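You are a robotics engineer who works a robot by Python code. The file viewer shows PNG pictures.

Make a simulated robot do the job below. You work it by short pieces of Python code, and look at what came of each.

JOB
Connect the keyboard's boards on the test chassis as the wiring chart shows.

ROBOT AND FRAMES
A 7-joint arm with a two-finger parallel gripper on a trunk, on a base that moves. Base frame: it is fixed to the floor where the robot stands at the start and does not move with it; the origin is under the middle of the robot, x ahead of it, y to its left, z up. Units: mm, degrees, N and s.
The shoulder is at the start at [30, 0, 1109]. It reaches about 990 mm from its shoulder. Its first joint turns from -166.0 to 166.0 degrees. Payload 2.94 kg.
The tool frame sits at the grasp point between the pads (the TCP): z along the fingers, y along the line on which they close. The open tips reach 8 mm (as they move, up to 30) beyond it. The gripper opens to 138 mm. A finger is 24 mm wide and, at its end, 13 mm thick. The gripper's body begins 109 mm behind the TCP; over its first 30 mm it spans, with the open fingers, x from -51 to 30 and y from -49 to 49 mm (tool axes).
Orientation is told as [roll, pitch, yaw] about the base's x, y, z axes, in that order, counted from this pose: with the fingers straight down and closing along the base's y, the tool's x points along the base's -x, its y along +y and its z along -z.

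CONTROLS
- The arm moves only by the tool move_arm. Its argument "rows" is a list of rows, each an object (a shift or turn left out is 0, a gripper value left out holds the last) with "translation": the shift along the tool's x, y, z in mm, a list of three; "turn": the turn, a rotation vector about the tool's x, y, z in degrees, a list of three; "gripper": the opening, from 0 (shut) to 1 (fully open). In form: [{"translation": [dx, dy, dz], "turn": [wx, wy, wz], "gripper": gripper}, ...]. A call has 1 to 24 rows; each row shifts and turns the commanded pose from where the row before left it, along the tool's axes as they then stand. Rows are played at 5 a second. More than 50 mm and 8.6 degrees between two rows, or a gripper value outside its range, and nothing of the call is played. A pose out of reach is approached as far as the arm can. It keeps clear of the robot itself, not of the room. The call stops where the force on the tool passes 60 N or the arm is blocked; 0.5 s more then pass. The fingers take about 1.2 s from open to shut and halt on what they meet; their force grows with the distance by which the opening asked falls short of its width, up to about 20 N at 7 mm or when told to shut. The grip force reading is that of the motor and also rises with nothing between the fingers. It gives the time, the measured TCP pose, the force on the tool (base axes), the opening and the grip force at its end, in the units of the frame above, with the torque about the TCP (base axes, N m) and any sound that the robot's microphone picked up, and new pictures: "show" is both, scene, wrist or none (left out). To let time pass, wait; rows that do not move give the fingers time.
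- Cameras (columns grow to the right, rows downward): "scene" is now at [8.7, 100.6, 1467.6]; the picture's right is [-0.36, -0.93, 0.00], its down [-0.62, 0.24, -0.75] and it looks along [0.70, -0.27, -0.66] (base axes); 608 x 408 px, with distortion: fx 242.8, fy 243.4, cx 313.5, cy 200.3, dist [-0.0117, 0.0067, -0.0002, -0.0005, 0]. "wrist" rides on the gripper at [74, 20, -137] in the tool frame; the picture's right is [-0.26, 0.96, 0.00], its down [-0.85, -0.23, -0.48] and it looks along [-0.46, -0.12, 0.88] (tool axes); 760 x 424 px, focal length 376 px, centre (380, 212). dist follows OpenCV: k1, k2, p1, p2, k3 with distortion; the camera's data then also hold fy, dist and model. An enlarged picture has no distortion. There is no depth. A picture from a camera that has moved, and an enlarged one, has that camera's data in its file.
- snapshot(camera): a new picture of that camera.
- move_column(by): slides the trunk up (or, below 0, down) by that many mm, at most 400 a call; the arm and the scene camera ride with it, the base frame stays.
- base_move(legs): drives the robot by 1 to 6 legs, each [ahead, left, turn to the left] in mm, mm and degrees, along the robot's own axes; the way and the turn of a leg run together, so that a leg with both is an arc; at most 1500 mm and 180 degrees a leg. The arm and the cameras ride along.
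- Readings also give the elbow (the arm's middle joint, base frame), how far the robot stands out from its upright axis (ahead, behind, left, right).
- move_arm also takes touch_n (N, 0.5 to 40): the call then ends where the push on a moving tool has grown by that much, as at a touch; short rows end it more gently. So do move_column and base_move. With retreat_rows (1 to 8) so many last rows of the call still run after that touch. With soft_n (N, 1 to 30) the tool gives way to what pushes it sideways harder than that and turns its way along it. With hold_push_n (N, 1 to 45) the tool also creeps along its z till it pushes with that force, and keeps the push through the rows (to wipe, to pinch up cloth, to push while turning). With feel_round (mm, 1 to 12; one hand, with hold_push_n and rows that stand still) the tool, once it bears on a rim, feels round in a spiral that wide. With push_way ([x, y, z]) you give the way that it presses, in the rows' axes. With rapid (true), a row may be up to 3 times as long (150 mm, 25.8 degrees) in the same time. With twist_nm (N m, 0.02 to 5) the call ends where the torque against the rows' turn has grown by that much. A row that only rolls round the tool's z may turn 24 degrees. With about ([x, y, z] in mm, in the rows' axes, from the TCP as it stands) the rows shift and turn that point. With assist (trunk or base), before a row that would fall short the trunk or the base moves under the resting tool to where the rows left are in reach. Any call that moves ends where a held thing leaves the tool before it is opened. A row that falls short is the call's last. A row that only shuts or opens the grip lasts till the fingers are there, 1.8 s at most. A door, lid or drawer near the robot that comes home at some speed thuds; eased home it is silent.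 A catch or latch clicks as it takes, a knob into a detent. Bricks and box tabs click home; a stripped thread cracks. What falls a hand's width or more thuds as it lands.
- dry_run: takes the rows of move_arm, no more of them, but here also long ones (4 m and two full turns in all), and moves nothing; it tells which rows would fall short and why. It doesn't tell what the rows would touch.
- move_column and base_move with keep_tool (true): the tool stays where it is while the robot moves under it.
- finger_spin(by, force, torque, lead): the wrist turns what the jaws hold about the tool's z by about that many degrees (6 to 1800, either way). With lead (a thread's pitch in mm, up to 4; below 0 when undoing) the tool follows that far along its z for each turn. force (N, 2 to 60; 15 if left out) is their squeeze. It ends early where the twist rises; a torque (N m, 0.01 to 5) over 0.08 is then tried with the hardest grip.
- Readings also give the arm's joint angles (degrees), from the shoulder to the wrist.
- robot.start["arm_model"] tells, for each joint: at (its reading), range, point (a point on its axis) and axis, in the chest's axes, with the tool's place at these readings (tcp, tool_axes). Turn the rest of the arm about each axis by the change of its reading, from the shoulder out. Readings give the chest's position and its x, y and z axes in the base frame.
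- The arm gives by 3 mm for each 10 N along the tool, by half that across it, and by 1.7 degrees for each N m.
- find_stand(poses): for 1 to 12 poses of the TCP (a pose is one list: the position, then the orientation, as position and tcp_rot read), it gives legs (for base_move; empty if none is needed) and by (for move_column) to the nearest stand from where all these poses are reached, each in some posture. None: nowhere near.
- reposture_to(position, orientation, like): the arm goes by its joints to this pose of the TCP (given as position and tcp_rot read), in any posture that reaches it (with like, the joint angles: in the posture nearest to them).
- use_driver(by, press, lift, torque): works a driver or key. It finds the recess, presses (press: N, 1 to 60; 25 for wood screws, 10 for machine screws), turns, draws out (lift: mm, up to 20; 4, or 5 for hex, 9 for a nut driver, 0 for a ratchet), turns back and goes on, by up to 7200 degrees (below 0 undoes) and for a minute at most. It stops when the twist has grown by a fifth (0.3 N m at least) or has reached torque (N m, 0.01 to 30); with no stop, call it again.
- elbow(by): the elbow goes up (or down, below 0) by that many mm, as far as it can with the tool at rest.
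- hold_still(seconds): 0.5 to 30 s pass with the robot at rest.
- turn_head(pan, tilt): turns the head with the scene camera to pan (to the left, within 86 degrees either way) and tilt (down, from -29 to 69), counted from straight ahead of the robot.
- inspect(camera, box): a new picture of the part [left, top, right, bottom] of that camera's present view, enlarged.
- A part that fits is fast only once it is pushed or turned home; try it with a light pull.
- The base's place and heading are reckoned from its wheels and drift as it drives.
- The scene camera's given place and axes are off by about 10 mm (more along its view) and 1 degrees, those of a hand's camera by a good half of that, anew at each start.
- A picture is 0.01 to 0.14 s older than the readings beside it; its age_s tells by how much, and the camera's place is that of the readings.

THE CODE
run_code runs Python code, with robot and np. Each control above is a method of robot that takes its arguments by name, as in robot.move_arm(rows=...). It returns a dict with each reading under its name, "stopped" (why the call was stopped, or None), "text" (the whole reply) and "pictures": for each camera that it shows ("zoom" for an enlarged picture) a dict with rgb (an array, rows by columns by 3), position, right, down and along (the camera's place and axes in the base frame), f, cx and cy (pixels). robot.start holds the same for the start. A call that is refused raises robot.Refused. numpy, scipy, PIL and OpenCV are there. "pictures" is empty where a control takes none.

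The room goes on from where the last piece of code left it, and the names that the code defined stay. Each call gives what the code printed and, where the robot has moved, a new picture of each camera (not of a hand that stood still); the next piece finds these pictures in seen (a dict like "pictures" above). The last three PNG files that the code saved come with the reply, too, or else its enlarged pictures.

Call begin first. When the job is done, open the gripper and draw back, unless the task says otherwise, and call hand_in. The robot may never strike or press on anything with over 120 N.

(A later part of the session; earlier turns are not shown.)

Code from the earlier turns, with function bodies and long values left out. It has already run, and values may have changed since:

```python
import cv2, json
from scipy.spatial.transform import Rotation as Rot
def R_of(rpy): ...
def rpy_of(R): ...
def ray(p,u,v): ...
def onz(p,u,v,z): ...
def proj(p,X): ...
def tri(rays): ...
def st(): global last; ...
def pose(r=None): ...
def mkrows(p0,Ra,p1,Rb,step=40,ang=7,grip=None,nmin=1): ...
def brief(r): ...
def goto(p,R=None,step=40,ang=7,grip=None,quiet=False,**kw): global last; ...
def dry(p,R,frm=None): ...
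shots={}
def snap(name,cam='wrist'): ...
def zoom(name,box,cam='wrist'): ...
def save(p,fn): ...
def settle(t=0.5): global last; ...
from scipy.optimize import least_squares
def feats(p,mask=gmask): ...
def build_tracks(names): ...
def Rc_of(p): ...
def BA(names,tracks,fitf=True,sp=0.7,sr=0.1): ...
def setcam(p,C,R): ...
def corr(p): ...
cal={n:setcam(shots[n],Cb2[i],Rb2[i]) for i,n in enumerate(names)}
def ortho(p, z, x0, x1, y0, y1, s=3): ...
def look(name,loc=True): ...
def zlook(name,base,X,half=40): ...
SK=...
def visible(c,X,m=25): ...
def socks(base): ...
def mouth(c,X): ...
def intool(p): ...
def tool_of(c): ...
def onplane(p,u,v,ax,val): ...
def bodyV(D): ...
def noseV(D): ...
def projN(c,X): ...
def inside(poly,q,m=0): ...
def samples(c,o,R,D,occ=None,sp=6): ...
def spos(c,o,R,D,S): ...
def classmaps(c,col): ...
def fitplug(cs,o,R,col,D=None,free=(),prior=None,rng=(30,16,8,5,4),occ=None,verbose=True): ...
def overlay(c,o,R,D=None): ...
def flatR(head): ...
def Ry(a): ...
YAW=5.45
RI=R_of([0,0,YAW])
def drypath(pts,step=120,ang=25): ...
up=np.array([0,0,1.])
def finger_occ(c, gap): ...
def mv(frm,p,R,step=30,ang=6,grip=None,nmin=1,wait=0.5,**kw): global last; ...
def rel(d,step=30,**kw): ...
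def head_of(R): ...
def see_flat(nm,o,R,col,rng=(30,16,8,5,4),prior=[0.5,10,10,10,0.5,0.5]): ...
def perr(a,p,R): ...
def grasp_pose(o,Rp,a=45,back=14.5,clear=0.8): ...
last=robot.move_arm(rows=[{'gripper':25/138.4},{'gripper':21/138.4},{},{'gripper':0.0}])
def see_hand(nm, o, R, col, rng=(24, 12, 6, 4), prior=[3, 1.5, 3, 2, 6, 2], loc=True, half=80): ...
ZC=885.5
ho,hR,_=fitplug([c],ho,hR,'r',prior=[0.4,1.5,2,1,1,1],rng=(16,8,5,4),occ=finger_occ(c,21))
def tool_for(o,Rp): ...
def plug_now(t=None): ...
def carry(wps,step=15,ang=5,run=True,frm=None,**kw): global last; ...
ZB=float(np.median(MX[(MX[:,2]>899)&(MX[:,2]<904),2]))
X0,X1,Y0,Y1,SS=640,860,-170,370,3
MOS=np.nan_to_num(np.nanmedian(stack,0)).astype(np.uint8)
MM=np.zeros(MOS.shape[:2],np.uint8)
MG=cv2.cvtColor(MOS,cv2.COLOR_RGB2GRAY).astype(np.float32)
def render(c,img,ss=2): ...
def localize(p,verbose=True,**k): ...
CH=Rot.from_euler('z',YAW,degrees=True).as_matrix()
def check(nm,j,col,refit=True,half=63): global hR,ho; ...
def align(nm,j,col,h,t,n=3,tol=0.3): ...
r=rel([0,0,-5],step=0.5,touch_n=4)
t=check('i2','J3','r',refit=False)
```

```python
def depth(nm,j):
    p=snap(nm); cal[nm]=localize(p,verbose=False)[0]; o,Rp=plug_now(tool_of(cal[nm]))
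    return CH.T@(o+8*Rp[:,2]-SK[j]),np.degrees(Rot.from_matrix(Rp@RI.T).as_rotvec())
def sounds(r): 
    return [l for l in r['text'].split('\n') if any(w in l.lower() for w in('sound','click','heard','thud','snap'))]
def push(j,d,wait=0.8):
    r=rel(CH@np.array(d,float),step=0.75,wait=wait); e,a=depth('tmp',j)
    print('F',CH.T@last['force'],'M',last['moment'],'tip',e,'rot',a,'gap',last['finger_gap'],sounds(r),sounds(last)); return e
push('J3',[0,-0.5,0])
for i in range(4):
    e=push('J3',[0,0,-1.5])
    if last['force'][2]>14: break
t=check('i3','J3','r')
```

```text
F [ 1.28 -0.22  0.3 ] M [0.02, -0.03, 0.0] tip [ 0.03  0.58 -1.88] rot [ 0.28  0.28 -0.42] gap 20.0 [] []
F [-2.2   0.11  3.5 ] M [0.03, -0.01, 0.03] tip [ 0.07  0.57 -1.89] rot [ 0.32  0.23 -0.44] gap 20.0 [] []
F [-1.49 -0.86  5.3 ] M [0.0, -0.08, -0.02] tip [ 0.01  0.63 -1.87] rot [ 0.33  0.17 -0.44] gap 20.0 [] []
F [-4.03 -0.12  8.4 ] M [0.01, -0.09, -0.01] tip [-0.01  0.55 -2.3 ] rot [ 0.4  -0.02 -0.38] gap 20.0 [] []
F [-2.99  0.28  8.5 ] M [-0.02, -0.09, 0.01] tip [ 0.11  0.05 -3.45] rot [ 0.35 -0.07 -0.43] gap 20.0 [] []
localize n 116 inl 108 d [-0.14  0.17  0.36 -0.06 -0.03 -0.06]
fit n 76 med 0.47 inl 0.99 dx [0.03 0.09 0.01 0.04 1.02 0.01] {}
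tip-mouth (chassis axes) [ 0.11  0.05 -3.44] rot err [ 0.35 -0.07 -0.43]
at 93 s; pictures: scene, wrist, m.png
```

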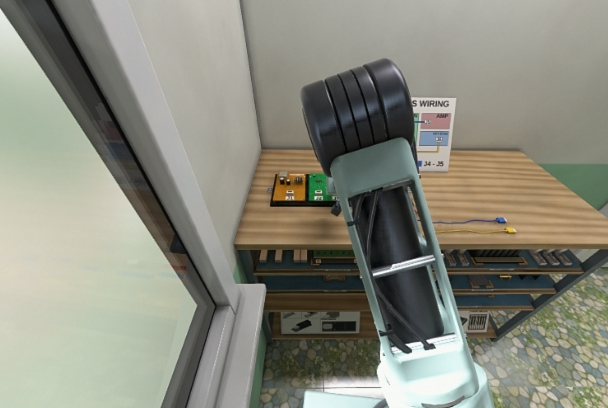

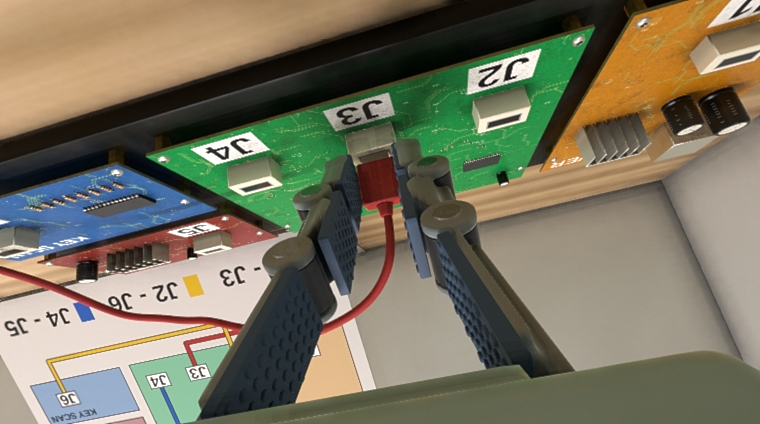

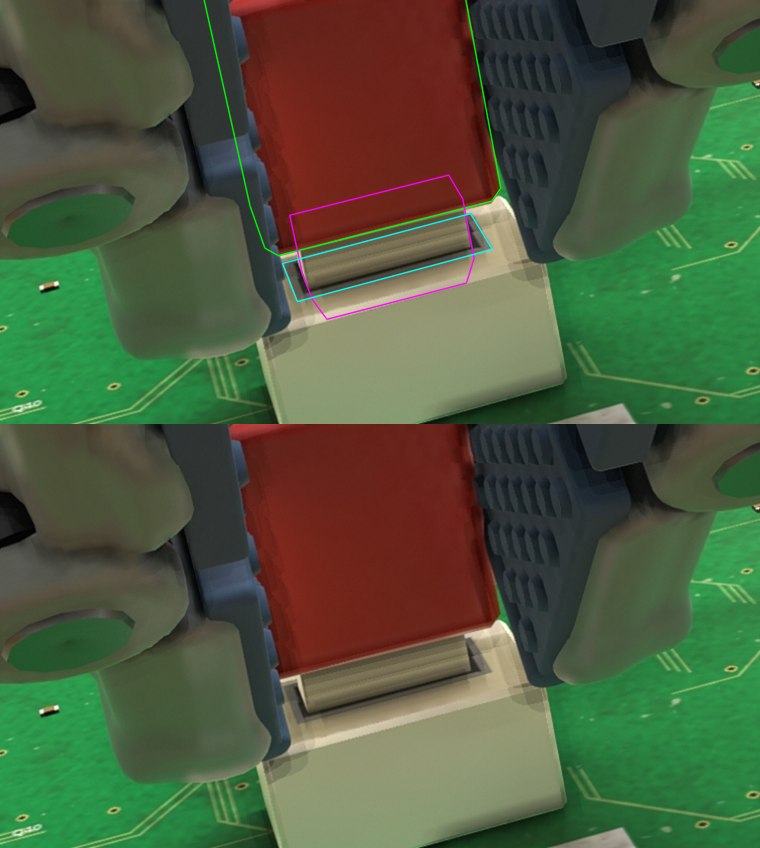

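```python
for i in range(6):
    F_=CH.T@last['force']
    e=push('J3',[np.clip(F_[0]*0.12,-0.5,0.5),np.clip(F_[1]*0.12,-0.4,0.4),-1.5])
    if last['force'][2]>17: break
t=check('i4','J3','r')
```

```text
F [-2.19  0.21  8.8 ] M [0.07, -0.14, 0.0] tip [-0.03  0.1  -3.61] rot [ 0.42 -0.26 -0.37] gap 20.0 [] []
F [-1.87 -0.63 10.3 ] M [-0.02, -0.16, -0.02] tip [ 0.02  0.07 -4.13] rot [ 0.44 -0.35 -0.4 ] gap 20.0 [] []
F [-1.01 -0.1   8.5 ] M [0.01, -0.15, -0.02] tip [-0.05  0.13 -7.41] rot [ 0.39 -0.21 -0.38] gap 20.0 ['heard: snap'] []
F [-1.59 -0.85 10.5 ] M [-0.02, -0.18, -0.03] tip [ 0.06  0.07 -8.07] rot [ 0.36 -0.36 -0.38] gap 20.0 [] []
F [-1.46 -0.56 11.  ] M [-0.02, -0.23, 0.0] tip [ 0.08  0.07 -8.08] rot [ 0.37 -0.45 -0.38] gap 20.0 [] []
F [-2.85 -0.43 12.3 ] M [-0.03, -0.22, 0.01] tip [ 0.1   0.08 -8.11] rot [ 0.39 -0.53 -0.39] gap 20.0 [] []
localize n 104 inl 99 d [-1.05  0.45  0.19 -0.16  0.06  0.01]
fit n 45 med 0.06 inl 1.0 dx [ 0.01  0.1  -0.05 -0.04  0.   -0.04] {}
tip-mouth (chassis axes) [ 0.1   0.08 -8.12] rot err [ 0.39 -0.52 -0.39]
at 102 s; pictures: scene, wrist, m.png
```

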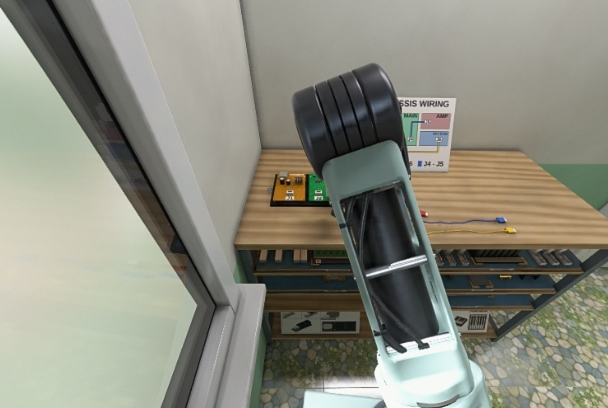

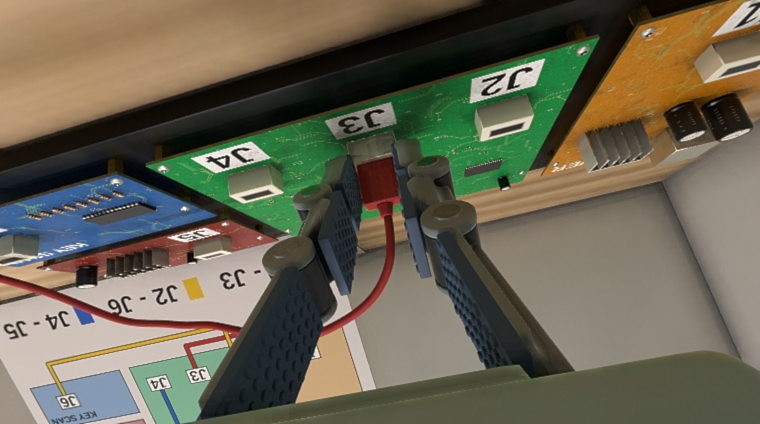

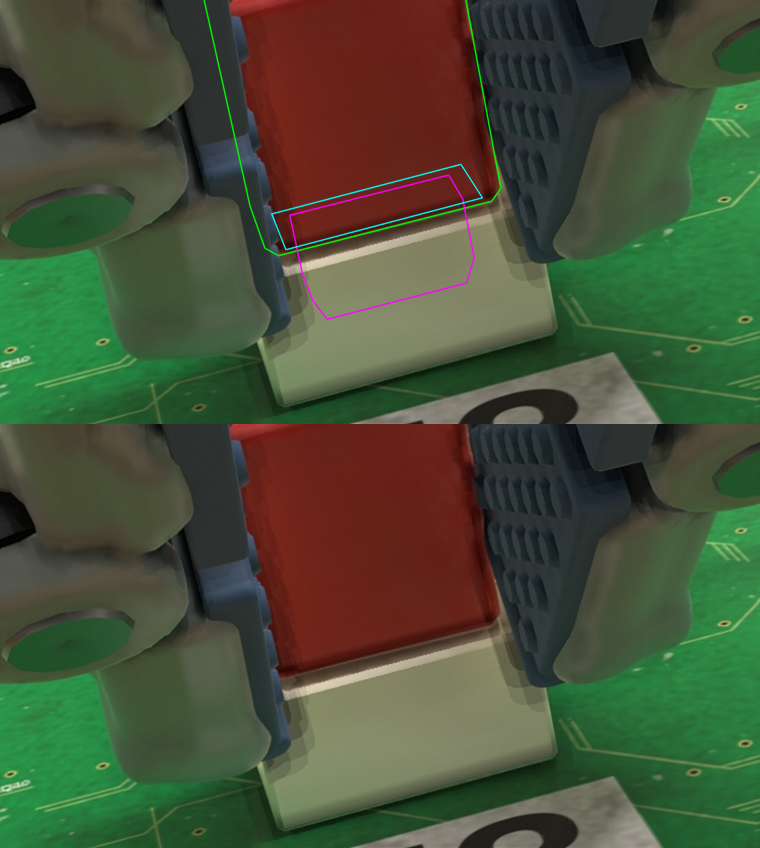

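```python
def unload(j,target=-2.5,n=10):
    for i in range(n):
        F_=CH.T@last['force']
        if F_[2]<target: break
        e=push(j,[np.clip(F_[0]*0.12,-0.5,0.5),np.clip(F_[1]*0.12,-0.4,0.4),float(np.clip((F_[2]-target+1)*0.25,0.7,2.5))])
        if e[2]>-7: print('rising');break
unload('J3')
```

```text
F [-1.6   0.05  8.6 ] M [0.0, -0.18, -0.01] tip [ 0.06  0.08 -8.1 ] rot [ 0.31 -0.34 -0.38] gap 20.0 [] []
F [ 1.23 -1.83  5.2 ] M [-0.05, -0.18, -0.04] tip [-0.01  0.11 -8.11] rot [ 0.26 -0.24 -0.38] gap 20.0 [] []
F [1.16 0.59 3.2 ] M [-0.06, -0.15, -0.01] tip [-0.03  0.11 -8.11] rot [ 0.23 -0.02 -0.41] gap 20.0 [] []
F [2.27 0.59 0.4 ] M [-0.03, -0.12, -0.02] tip [-0.03  0.1  -8.11] rot [ 0.22  0.16 -0.35] gap 20.0 [] []
F [ 3.07  1.62 -1.3 ] M [0.02, -0.07, 0.04] tip [-0.06  0.1  -8.09] rot [ 0.22  0.24 -0.28] gap 20.0 [] []
F [ 2.73  0.14 -2.9 ] M [-0.02, -0.04, 0.01] tip [-0.05  0.1  -8.09] rot [ 0.14  0.39 -0.36] gap 20.0 [] []
at 111 s; pictures: scene, wrist
```

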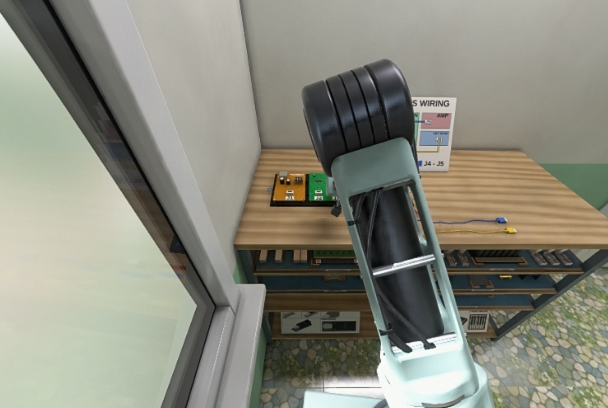

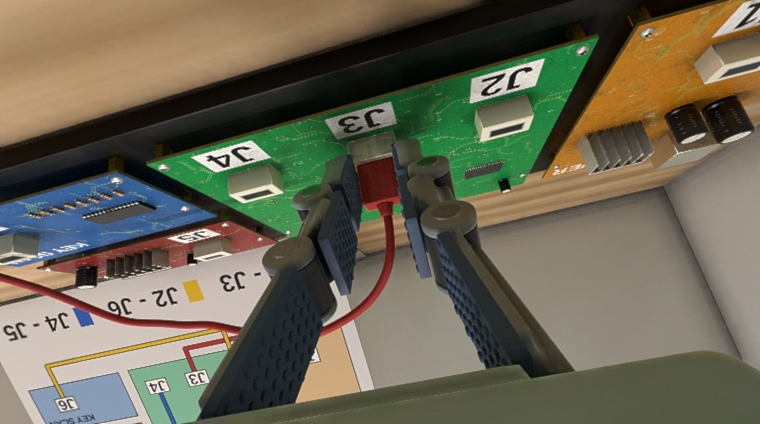

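```python
def release(j,back=70):
    global last
    F_=CH.T@last['force']
    push(j,[np.clip(F_[0]*0.2,-1,1),0,float(np.clip((F_[2]-1.5)*0.4,-2.5,0))])
    last=robot.move_arm(rows=[{'gripper':24/138.4},{},{'gripper':32/138.4},{}]);print(sounds(last));brief(settle())
    r=robot.move_arm(rows=[{'translation':[0,0,-5]}]*4+[{'translation':[0,0,-10]}]*int((back-20)/10),touch_n=5);last=r;print(r['stopped'],sounds(r));brief(settle())
release('J3')
look('j0');zlook('j0z','j0',SK['J3']+[0,0,8],63);save(shots['j0z']['rgb'][::-1,::-1].copy(),'m.png')
goto([560,60,1080],[0,-20,5],step=25);
goto([560,-80,1080],[0,0,5],step=25);brief(settle())
```

```text
F [ 2.33  0.18 -1.3 ] M [0.01, -0.07, -0.01] tip [-0.05  0.11 -8.08] rot [ 0.19  0.31 -0.38] gap 20.0 [] []
[]
t 114.6 pos [676.7, 114.5, 941.8] rot [0.4, -44.9, 5.0] F [-0.2, 0.1, 0.8] M [0.02, 0.05, 0.0] gap 31.9 0.0 stop None
   q [-35.1, 37.0, -29.2, 109.3, -46.6, -11.4, 62.4] elbow [235.5, 125.0, 1380.9] chest [0.1, 0.3, 1110.6]
None []
t 118.3 pos [628.2, 110.1, 989.9] rot [0.4, -44.9, 5.0] F [0.2, 0.0, 0.2] M [0.01, 0.02, -0.01] gap 31.9 0.0 stop None
   q [-38.9, 25.3, -30.9, 118.2, -47.0, -7.6, 59.6] elbow [182.3, 98.2, 1425.4] chest [0.1, 0.3, 1110.6]
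localize n 110 inl 106 d [-0.67  0.65 -1.04  0.01  0.07 -0.03]
t 120.2 pos [560.2, 60.6, 1079.0] rot [-0.3, -20.3, 5.1] F [-0.2, 0.2, -0.3] M [-0.04, -0.01, 0.03] gap 31.9 0.1 stop None
   q [31.7, 16.0, 45.6, 103.6, -18.9, 45.9, 16.8] elbow [147.2, -40.0, 1450.0] chest [0.1, 0.5, 1110.2]
t 122.0 pos [558.5, -80.7, 1079.7] rot [0.6, 0.2, 5.2] F [0.6, -0.8, -0.8] M [0.01, 0.02, 0.0] gap 31.9 0.0 stop None
   q [35.1, 31.0, 39.2, 79.9, -19.0, 76.2, -0.5] elbow [212.8, -101.4, 1404.3] chest [0.2, 0.3, 1110.2]
t 122.5 pos [558.6, -80.5, 1080.1] rot [0.5, 0.1, 5.2] F [-0.7, -0.7, -0.4] M [0.02, 0.0, 0.01] gap 31.9 0.1 stop None
   q [35.0, 31.0, 39.2, 79.9, -19.1, 76.1, -0.4] elbow [212.8, -101.4, 1404.3] chest [0.1, 0.3, 1110.2]
at 123 s; pictures: scene, wrist, m.png
```

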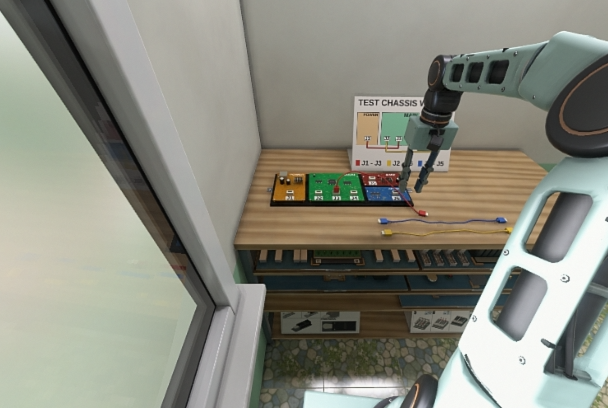

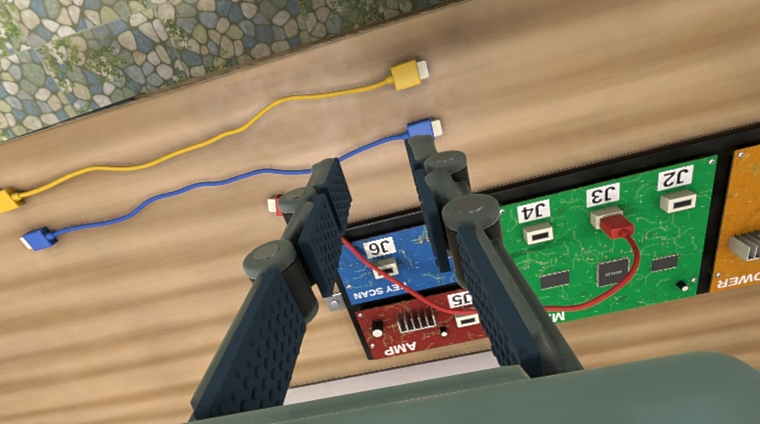

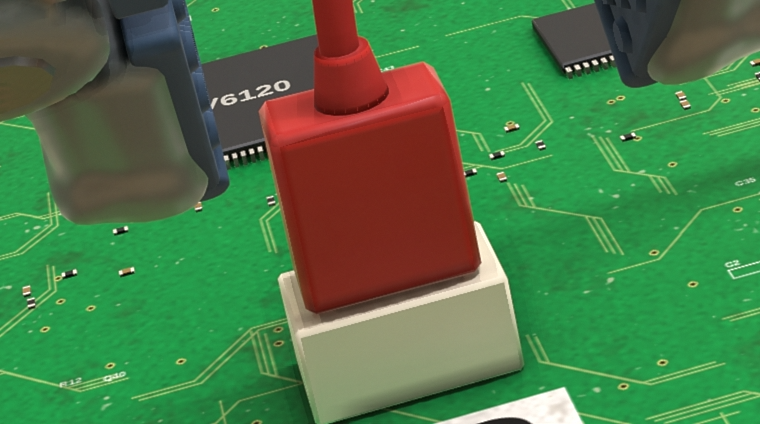

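```python
look('k0')
goto([640,-260,1040],[0,0,30],grip=0.7);brief(settle())
look('k1');zlook('k1z','k1',[648,-185,885],80)
zoom('s',[300,150,460,240],'scene');
```

```text
localize n 137 inl 133 d [ 0.58  0.34 -0.87 -0.07  0.03 -0.03]
t 124.2 pos [638.9, -260.6, 1041.6] rot [0.1, 0.1, 29.7] F [-0.2, -0.1, -0.6] M [-0.05, -0.03, 0.0] gap 96.7 0.1 stop None
   q [34.7, 57.5, 36.8, 37.7, -30.4, 90.7, -42.9] elbow [303.8, -163.6, 1280.1] chest [-0.1, 0.4, 1110.2]
t 124.7 pos [639.4, -261.0, 1041.8] rot [0.0, 0.1, 29.7] F [0.9, 0.8, 0.5] M [0.04, -0.02, -0.01] gap 96.7 0.1 stop None
   q [34.6, 57.5, 36.8, 37.6, -30.5, 90.8, -42.9] elbow [302.6, -161.8, 1279.4] chest [0.1, 0.3, 1110.2]
localize n 61 inl 58 d [ 0.07  0.25  0.29 -0.07  0.05 -0.05]
at 125 s; pictures: scene, wrist, 297_zoom.png, 298_zoom.png
```

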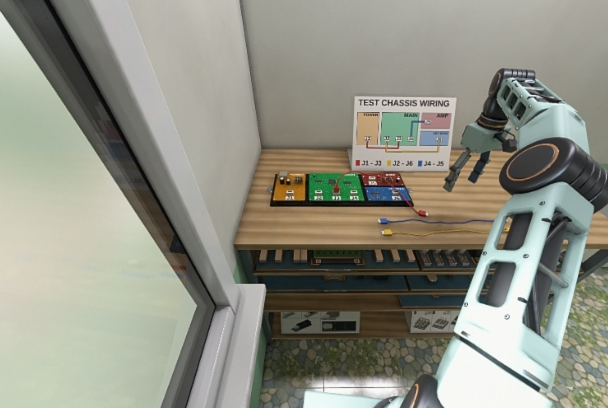

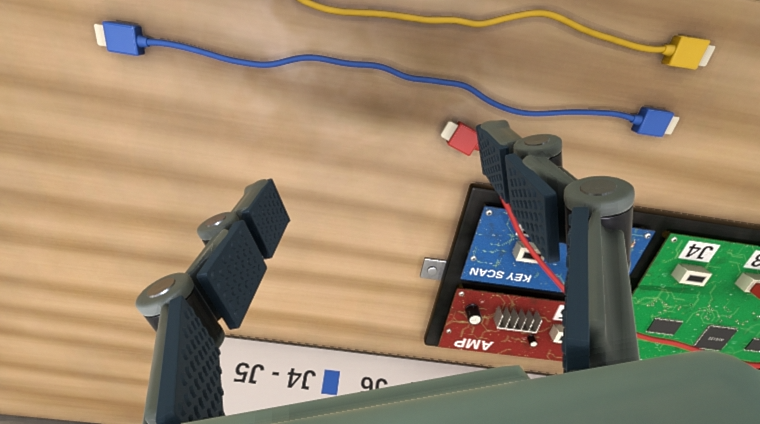

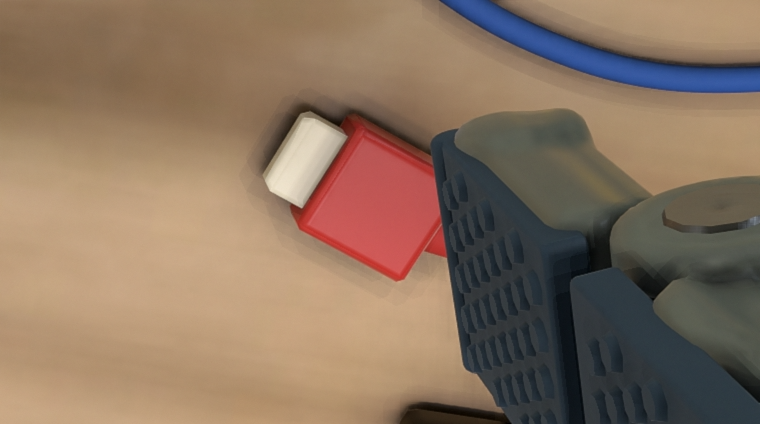

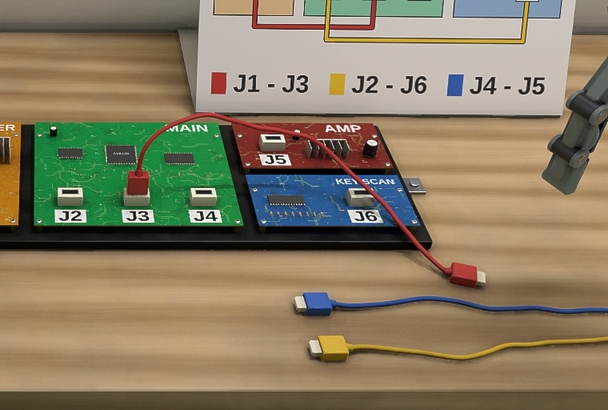

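```python
goto([640,-190,1030],[0,0,60],grip=1.0);brief(settle())
look('k2');zlook('k2z','k2',[648,-180,885],63)
P1=onz(cal['k1z'],304,215,890);P2=onz(cal['k1z'],352,128,890);print(P1,P2)
o0=(P1+P2)/2;o0[2]=885.5;d=P1-P2;hd=np.degrees(np.arctan2(d[1],d[0]))-90;print(o0,hd)
o1,R1,_=fitplug([cal['k2z']],o0,flatR(hd),'r',prior=[1,10,10,10,3,3]);print(o1,R1)
goto([620,-140,1050],[0,15,70]);brief(settle())
look('k3');zlook('k3z','k3',o1-8*R1[:,2],63)
po,pR,_=fitplug([cal['k2z'],cal['k3z']],o1,R1,'r');print(po,pR,head_of(pR))
save(np.vstack([overlay(cal[n],po,pR) for n in['k1z','k2z','k3z']]),'m.png')
```

```text
t 126.2 pos [641.4, -191.0, 1029.3] rot [-0.3, 0.2, 60.2] F [-0.4, -0.5, 1.1] M [0.02, 0.04, 0.0] gap 138.2 0.1 stop None
   q [35.7, 53.3, 44.4, 52.5, -34.6, 84.7, -62.0] elbow [290.3, -157.1, 1305.8] chest [0.1, 0.2, 1110.1]
t 126.7 pos [641.3, -191.2, 1029.1] rot [-0.2, 0.2, 60.1] F [0.0, -1.1, -0.8] M [-0.01, -0.01, 0.01] gap 138.2 0.0 stop None
   q [35.7, 53.4, 44.4, 52.4, -34.6, 84.7, -62.0] elbow [290.3, -157.1, 1305.8] chest [0.1, 0.3, 1110.1]
localize n 76 inl 73 d [ 0.62  1.6   0.29 -0.04 -0.07  0.13]
[ 649.9  -199.05  890.  ] [ 633.79 -196.36  890.  ]
[ 641.85 -197.71  885.5 ] -99.482618954913
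fit n 119 med 0.09 inl 0.92 dx [-0.19 -0.66 -0.3  -3.73 -0.53 -1.47] {}
[ 642.55 -197.52  885.31] [[ 0.02 -0.97 -0.23]
 [-0.01  0.23 -0.97]
 [ 1.    0.03 -0.01]]
t 127.7 pos [618.4, -139.3, 1049.9] rot [-0.1, 15.0, 69.9] F [0.1, -0.7, -0.7] M [0.01, 0.01, -0.01] gap 138.2 0.1 stop None
   q [26.6, 47.4, 40.7, 60.2, -42.3, 88.7, -60.5] elbow [293.3, -106.9, 1334.9] chest [-0.0, -0.1, 1110.1]
t 128.2 pos [618.8, -138.8, 1049.8] rot [-0.1, 14.9, 69.8] F [0.5, 0.0, -0.2] M [0.0, -0.01, -0.01] gap 138.2 0.0 stop None
   q [26.6, 47.4, 40.7, 60.0, -42.2, 88.8, -60.5] elbow [293.1, -105.9, 1333.0] chest [0.1, 0.3, 1110.1]
localize n 66 inl 64 d [-0.1  -0.13  0.05 -0.02  0.04 -0.01]
fit n 230 med 0.46 inl 0.93 dx [-0.16  0.   -0.01 -0.03  0.18 -0.66] {}
[ 642.55 -197.51  885.16] [[ 0.04 -0.97 -0.23]
 [-0.01  0.23 -0.97]
 [ 1.    0.04 -0.01]] -103.2487272816655
at 128 s; pictures: scene, wrist, m.png
```

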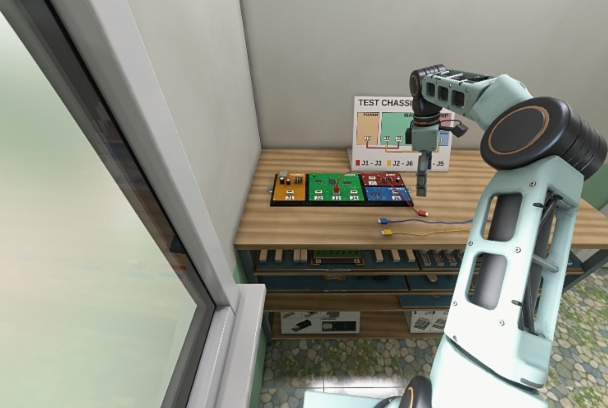

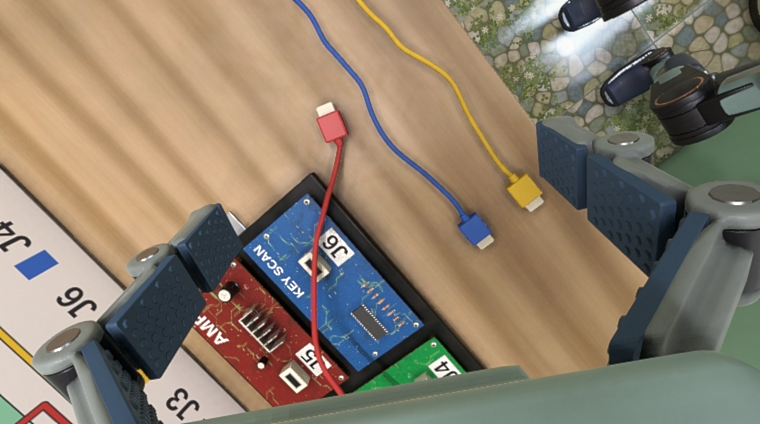

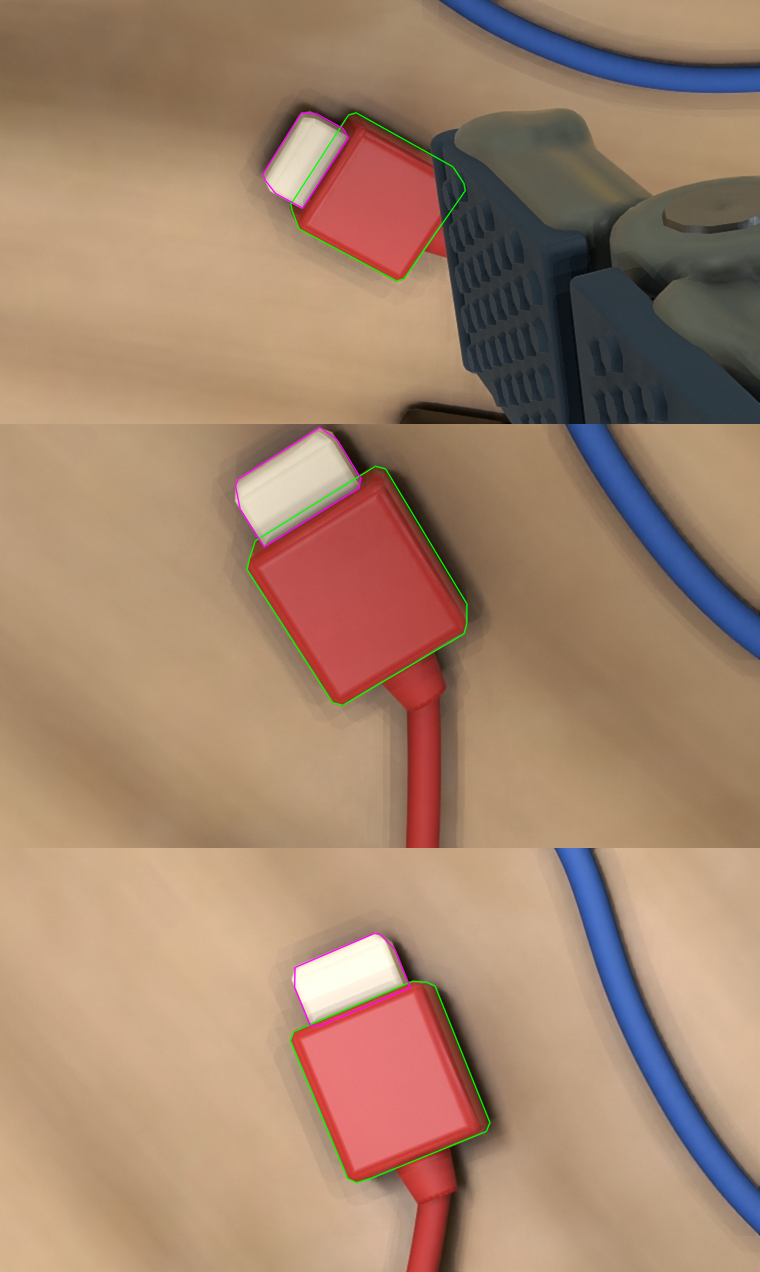

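```python
for uv in [(368,100),(374,118),(385,140),(402,157)]: print('blue',onz(cal['k2'],*uv,882))
print('corner',tri([ray(cal['k2'],313,173),ray(cal['k1'],472,184)]))
pR=flatR(head_of(pR));po[2]=ZC
pg,Rg=grasp_pose(po,pR);print(pg,rpy_of(Rg))
drypath([(pg+110*up,Rg),(pg,Rg)])
goto(pg+110*up,Rg,grip=29/138.4,step=20);settle()
goto(pg+40*up,Rg,step=12,touch_n=4,quiet=True);brief(settle())
po,pR=see_flat('l0',po,pR,'r');print(po,head_of(pR));pR=flatR(head_of(pR))
pg,Rg=grasp_pose(po,pR); print(perr(tool_of(cal['l0']),pg,Rg))
```

```text
blue [ 640.08 -201.42  882.  ]
blue [ 646.53 -188.7   882.  ]
blue [ 652.78 -170.3   882.  ]
blue [ 652.98 -150.49  882.  ]
corner (array([ 633.68, -221.08, 1045.86]), [np.float64(10.232341307486811), np.float64(10.232341307486811)])
[ 648.71 -171.35  910.34] [ 0.   45.   76.75]
3 every row is in reach
t 129.6 pos [649.3, -171.4, 1019.8] rot [-0.1, 45.0, 77.0] F [0.3, -0.3, 0.4] M [0.02, -0.03, 0.03] gap 29.1 0.1 stop None
   q [9.5, 58.3, 26.2, 50.8, -63.3, 95.5, -62.3] elbow [348.6, -38.6, 1271.8] chest [-0.1, 0.2, 1110.1]
t 133.7 pos [649.2, -172.0, 949.7] rot [0.4, 45.1, 76.8] F [-0.8, 0.8, -0.4] M [-0.01, -0.02, 0.02] gap 29.1 0.1 stop None
   q [10.2, 63.4, 26.6, 53.7, -65.0, 91.3, -56.4] elbow [363.5, -45.4, 1244.1] chest [-0.4, 0.6, 1113.2]
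localize n 19 inl 15 d [ 1.18  0.68  0.01  0.05 -0.06  0.01]
fit n 117 med 0.44 inl 0.96 dx [-0.17  0.01 -0.11 -0.28 -0.02  0.17] {}
[ 642.56 -197.4   885.33] -103.53025022415184
(array([-0.12,  0.63, 40.34]), array([0.07, 0.16, 0.17]))
at 134 s; pictures: scene, wrist, m.png
```

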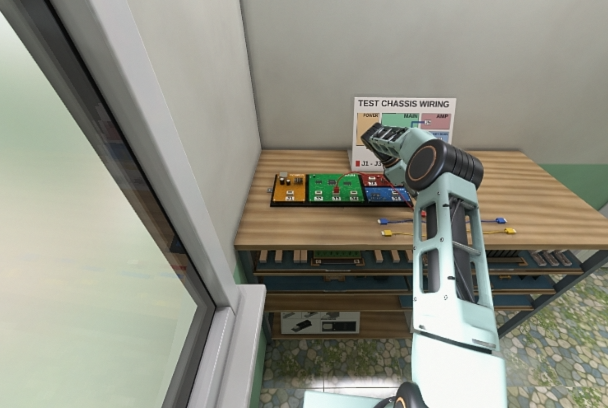

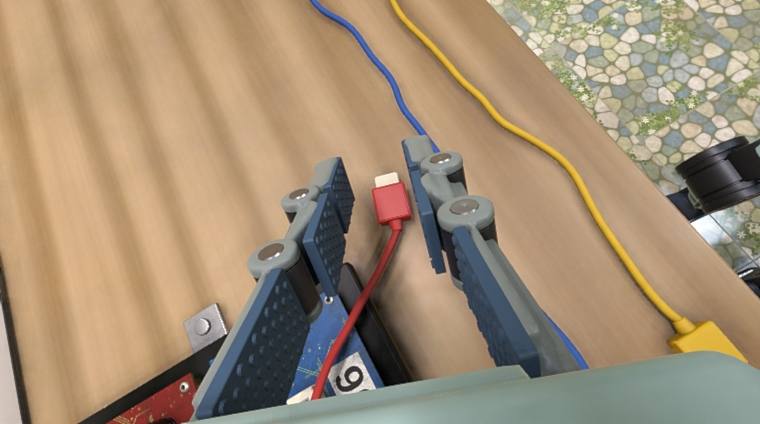

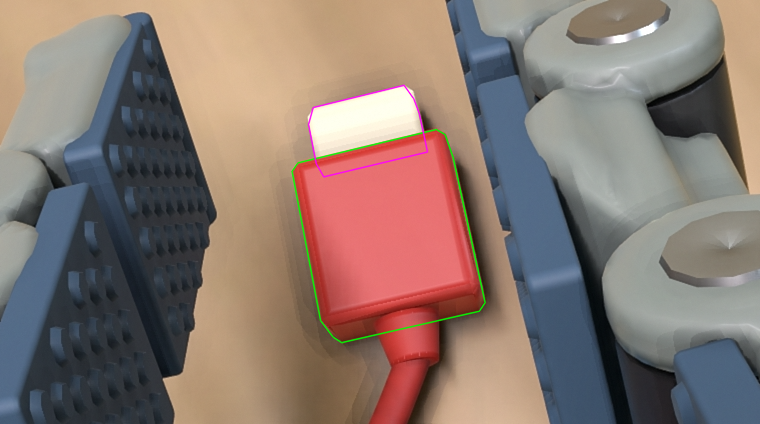

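```python
B=np.array([onz(cal['k3'],*uv,882) for uv in [(358,80),(368,100),(374,118),(385,140),(402,157)]]);print((B-po)@pR)
print('corner',tri([ray(cal['k3'],313,173),ray(cal['k1'],472,184)]))
def descend(nm,prev,col):
    global po,pR,pg,Rg
    mv(tool_of(cal[prev]),pg+6*up,Rg,step=6,touch_n=4);brief(last)
    po,pR=see_flat(nm,po,pR,col,rng=(16,8,5,4));print(po,head_of(pR));pR=flatR(head_of(pR));po[2]=ZC
    pg,Rg=grasp_pose(po,pR); print(perr(tool_of(cal[nm]),pg,Rg))
po[2]=ZC;pg,Rg=grasp_pose(po,pR)
if np.abs(((B-po)@pR)[:,1]).min()>28: descend('l1','l0','r')
```

```text
[[ -3.33  33.58  15.66]
 [ -3.33  35.43  -1.93]
 [ -3.33  34.78 -17.17]
 [ -3.33  36.88 -37.33]
 [ -3.33  45.29 -55.81]]
corner (array([ 682.74, -164.78,  883.52]), [np.float64(0.2491589051293046), np.float64(0.24915890512915168)])
t 136.0 pos [648.5, -170.7, 916.2] rot [0.3, 45.0, 76.9] F [0.3, -0.6, -0.1] M [0.03, -0.01, -0.02] gap 29.1 0.1 stop None
   q [9.7, 66.2, 25.6, 53.8, -65.2, 89.1, -54.4] elbow [369.1, -41.4, 1226.4] chest [-0.4, 0.6, 1113.2]
localize n 33 inl 24 d [ 0.05  1.57  0.36  0.09 -0.02 -0.02]
fit n 144 med 0.54 inl 0.77 dx [ 0.05 -0.03 -0.15  0.17 -0.19 -0.26] {}
[ 642.62 -197.26  885.55] -103.35896729216661
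(array([0.56, 1.57, 6.47]), array([0.11, 0.25, 0.03]))
at 136 s; pictures: scene, wrist, m.png
```

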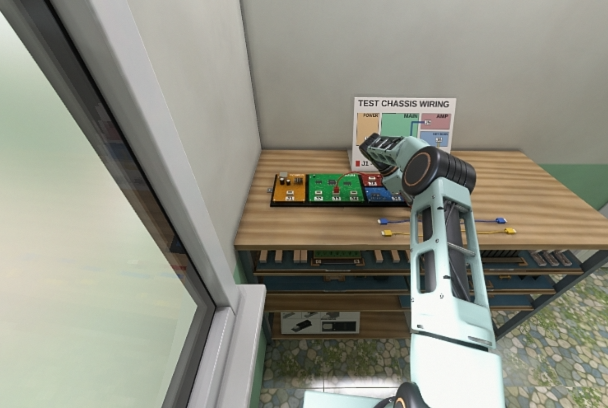

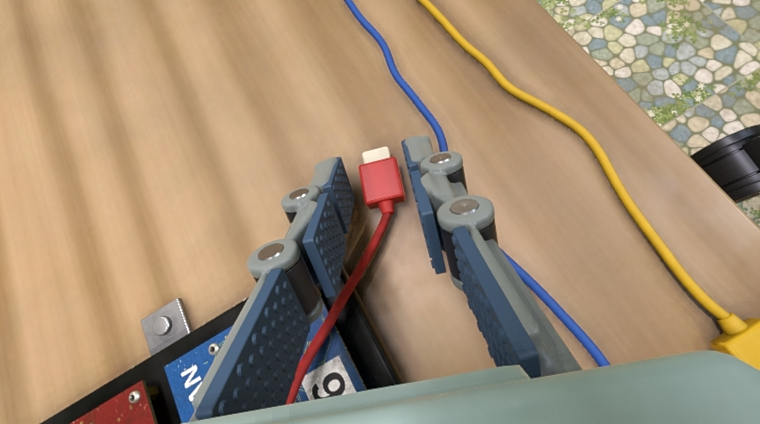

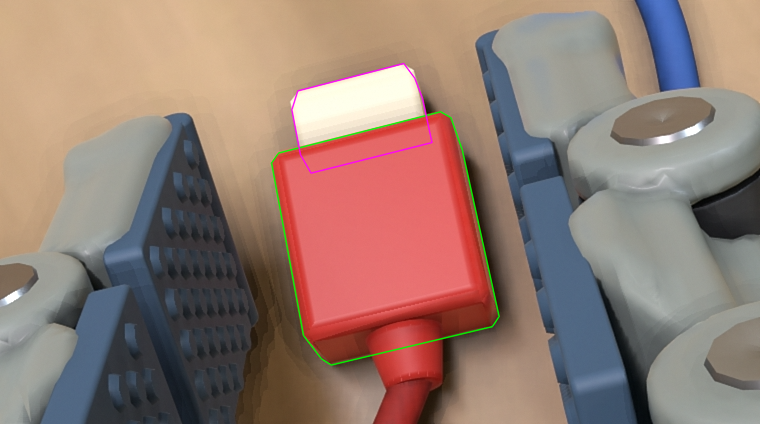

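```python
def final_down(nm,prev,col):
    global po,pR,pg,Rg,tg
    t=tool_of(cal[prev]); 
    mv(t,pg+0.2*up,t[1],step=1.2,touch_n=4);brief(last)
    po,pR=see_flat(nm,po,pR,col,rng=(12,6,4),prior=[0.2,10,10,10,0.3,0.3]);pR=flatR(head_of(pR))
    pg,Rg=grasp_pose(po,pR); tg=tool_of(cal[nm]); print(po,perr(tg,pg,Rg))
def close(nm,col):
    global last,ho,hR
    last=robot.move_arm(rows=[{'gripper':25/138.4},{'gripper':21/138.4},{},{'gripper':0.0}]);brief(settle(1))
    ho=tg[1].T@(po-tg[0]);ho[1]=0;hR=Ry(np.degrees(Rot.from_matrix(tg[1].T@pR).as_rotvec())[1]);print('expected',ho)
    ho,hR=see_hand(nm,ho,hR,col,prior=[0.4,1.5,2,1,1,1])
final_down('l2','l1','r')
if abs(last['force'][2])<2: close('l3','r')
```

```text
t 138.0 pos [647.8, -172.0, 910.9] rot [0.3, 45.0, 76.9] F [0.2, 0.4, 0.4] M [-0.01, 0.0, 0.0] gap 29.1 0.1 stop None
   q [9.8, 66.5, 25.4, 54.0, -65.2, 88.6, -54.1] elbow [368.6, -45.9, 1227.4] chest [-0.4, 0.6, 1113.2]
localize n 26 inl 20 d [ 0.83  0.69  0.52  0.03 -0.06 -0.03]
fit n 150 med 0.52 inl 0.79 dx [ 0.04  0.14  0.11 -0.04 -0.08 -0.11] {}
[ 642.46 -197.34  885.54] (array([ 0.03, -0.64,  1.44]), array([0.07, 0.22, 0.06]))
t 140.4 pos [647.8, -172.0, 910.8] rot [0.3, 45.0, 76.9] F [0.0, -0.8, -0.3] M [-0.01, 0.02, 0.02] gap 20.2 20.0 stop None
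   q [9.8, 66.5, 25.4, 54.0, -65.2, 88.6, -54.1] elbow [368.6, -45.9, 1227.4] chest [-0.4, 0.6, 1113.2]
expected [-0.01  0.   37.15]
localize n 33 inl 24 d [ 0.95  0.66  0.32  0.03 -0.05 -0.05]
fit n 77 med 0.06 inl 0.91 dx [ 0.   -0.02 -0.02  0.11 -0.19  0.16] {}
in hand [-0.03 -0.02 37.13] [ 0.16 44.83  0.11]
at 140 s; pictures: scene, wrist, m.png
```

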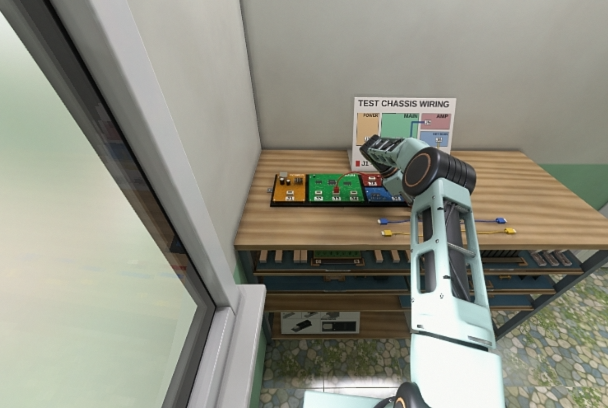

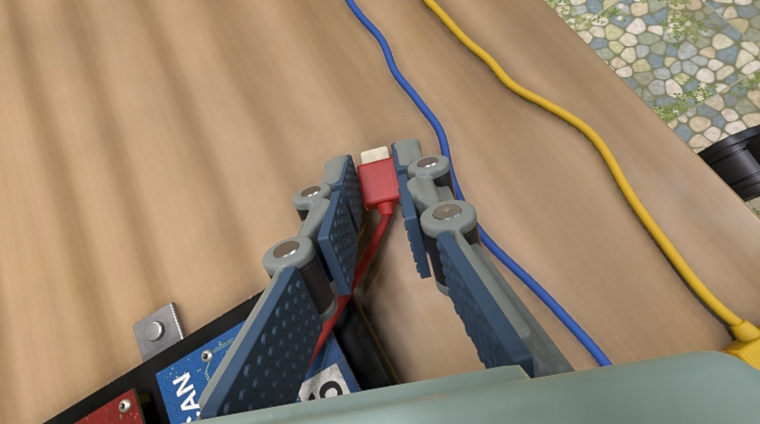

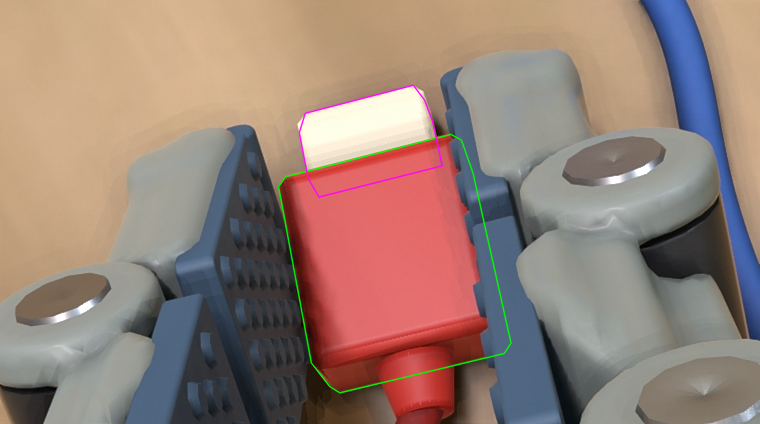

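```python
o,Rp=plug_now()
carry([(o+[0,10,45],Rp),([615,-130,975],RI)],ang=5.5)
snap('m0');snap('m0s','scene')
carry([([600,0,970],RI)],step=12)
snap('m1')
save(np.vstack([shots[n]['rgb'][::-1,::-1] for n in['m0','m1']]),'m.png')
```

```text
rows 24 zmin 892.3
t 146.3 pos [590.5, -133.5, 999.1] rot [-0.5, -44.6, 5.7] F [-0.7, 1.1, -0.4] M [-0.04, 0.0, -0.01] gap 20.2 20.4 stop None
   q [65.5, 27.5, 51.3, 121.2, -21.5, 0.5, -9.6] elbow [130.9, -154.7, 1420.5] chest [0.0, 0.2, 1109.4]
rows 12 zmin 966.5
t 149.5 pos [573.0, -1.2, 998.9] rot [0.2, -45.3, 5.2] F [0.0, -0.4, 0.0] M [0.01, -0.02, -0.01] gap 20.2 20.1 stop None
   q [28.3, 15.0, 27.3, 130.3, -3.3, -8.5, -6.6] elbow [147.6, -43.2, 1450.5] chest [0.0, 0.2, 1109.4]
at 150 s; pictures: scene, wrist, m.png
```

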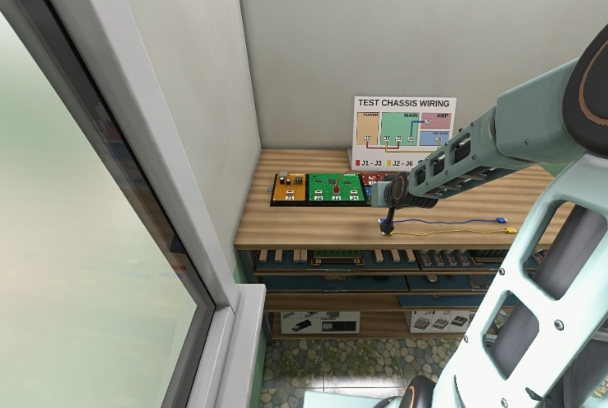

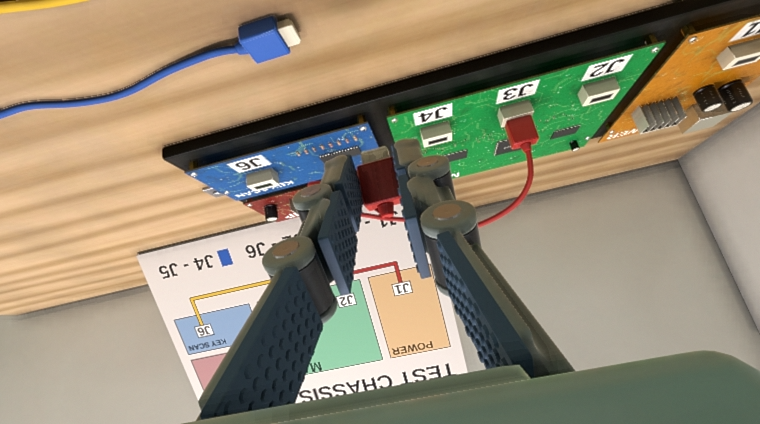

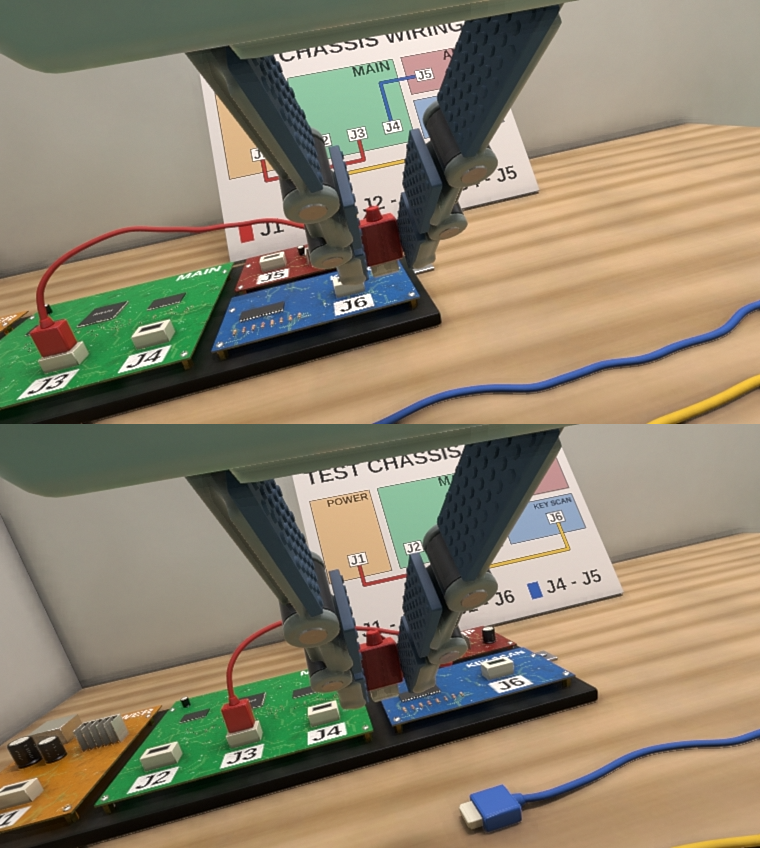

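```python
zoom('s0',[260,130,460,250],'scene')
carry([([590,130,1000],RI)],step=12)
snap('m0');zoom('s1',[260,130,460,250],'scene')
save(np.vstack([shots['s0']['rgb'],shots['s1']['rgb']]),'s.png')
save(shots['m0']['rgb'][::-1,::-1].copy(),'m.png')
```

```text
rows 11 zmin 971.7
t 152.8 pos [563.5, 125.4, 1026.2] rot [0.3, -44.8, 5.6] F [-0.1, 0.0, -1.3] M [0.02, 0.02, -0.01] gap 20.2 19.7 stop None
   q [-44.6, 12.2, -30.0, 127.6, 41.7, -3.1, -30.6] elbow [116.2, 60.6, 1458.0] chest [0.0, 0.2, 1109.4]
at 153 s; pictures: scene, wrist, s.png, m.png
```

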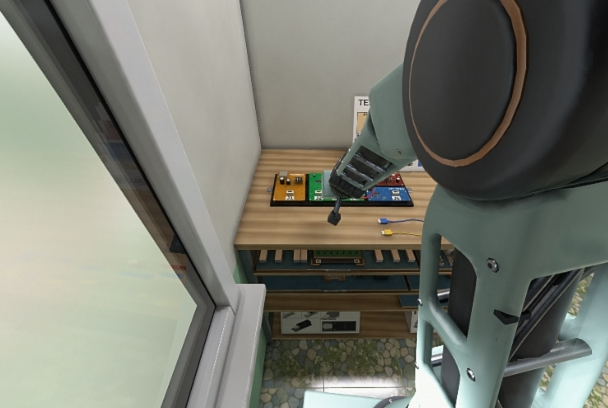

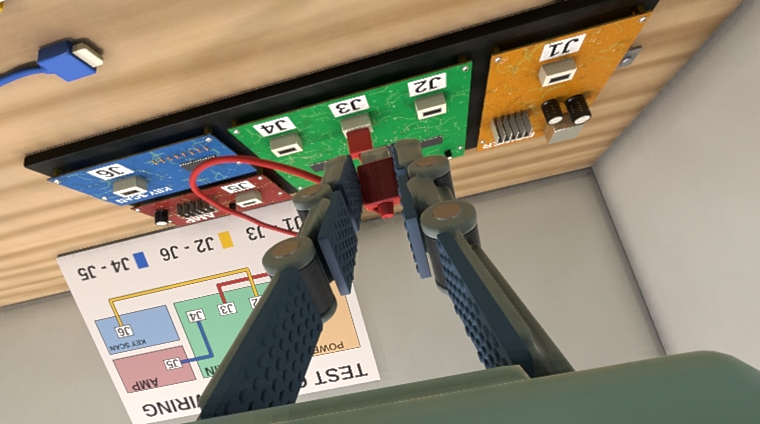

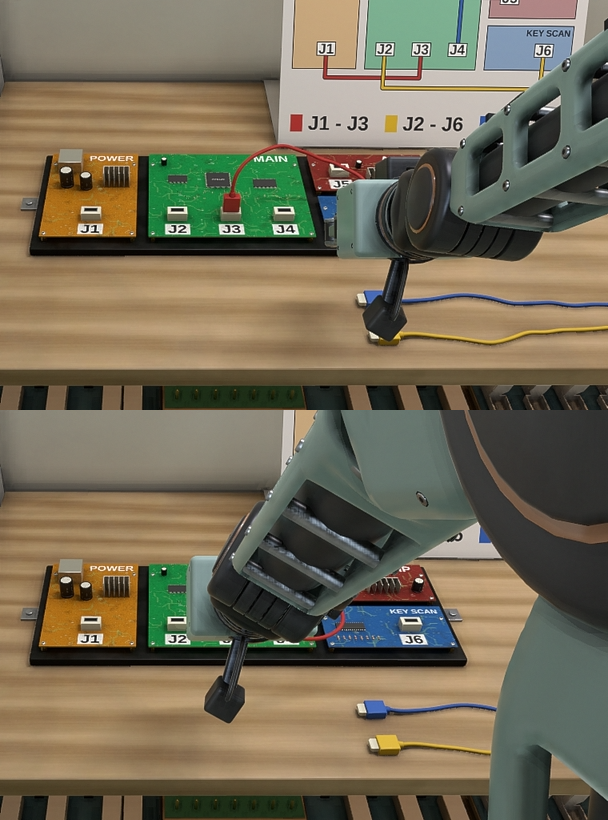

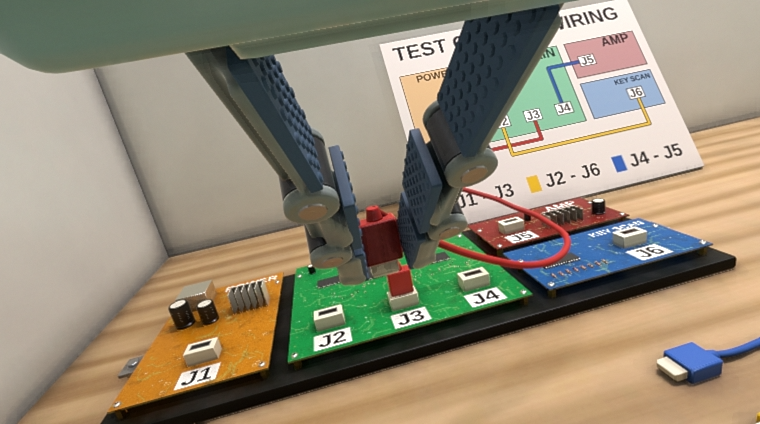

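```python
rows=carry([([660,170,1200],RI),([780,240,1170],RI)],step=18,run=False);print(robot.dry_run(rows=rows[:24])['text'])
carry([([660,170,1200],RI)],step=14)
snap('m0');snap('s0','scene')
carry([([780,240,1170],RI)],step=14)
snap('m1');snap('s1','scene')
save(np.vstack([shots[n]['rgb'][::-1,::-1] for n in['m0','m1']]),'m.png');save(shots['s0'],'s.png')
```

```text
rows 21 zmin 1011.8
every row is in reach
rows 16 zmin 1008.9
t 157.0 pos [633.1, 168.3, 1225.8] rot [0.3, -44.8, 5.6] F [-0.1, -0.7, 0.6] M [-0.02, 0.0, -0.01] gap 20.2 20.2 stop None
   q [-79.0, 24.2, -78.4, 93.3, 32.9, 38.1, -12.4] elbow [91.1, 144.4, 1437.7] chest [0.0, 0.2, 1109.3]
rows 11 zmin 1166.5
t 160.2 pos [754.4, 236.2, 1195.8] rot [0.3, -44.8, 5.7] F [0.4, 0.0, -0.1] M [0.01, 0.0, 0.0] gap 20.2 19.4 stop None
   q [-52.7, 45.2, -62.6, 63.4, 44.9, 46.8, -7.9] elbow [218.2, 194.3, 1352.3] chest [0.6, 0.5, 1110.0]
at 160 s; pictures: scene, wrist, m.png, s.png
```

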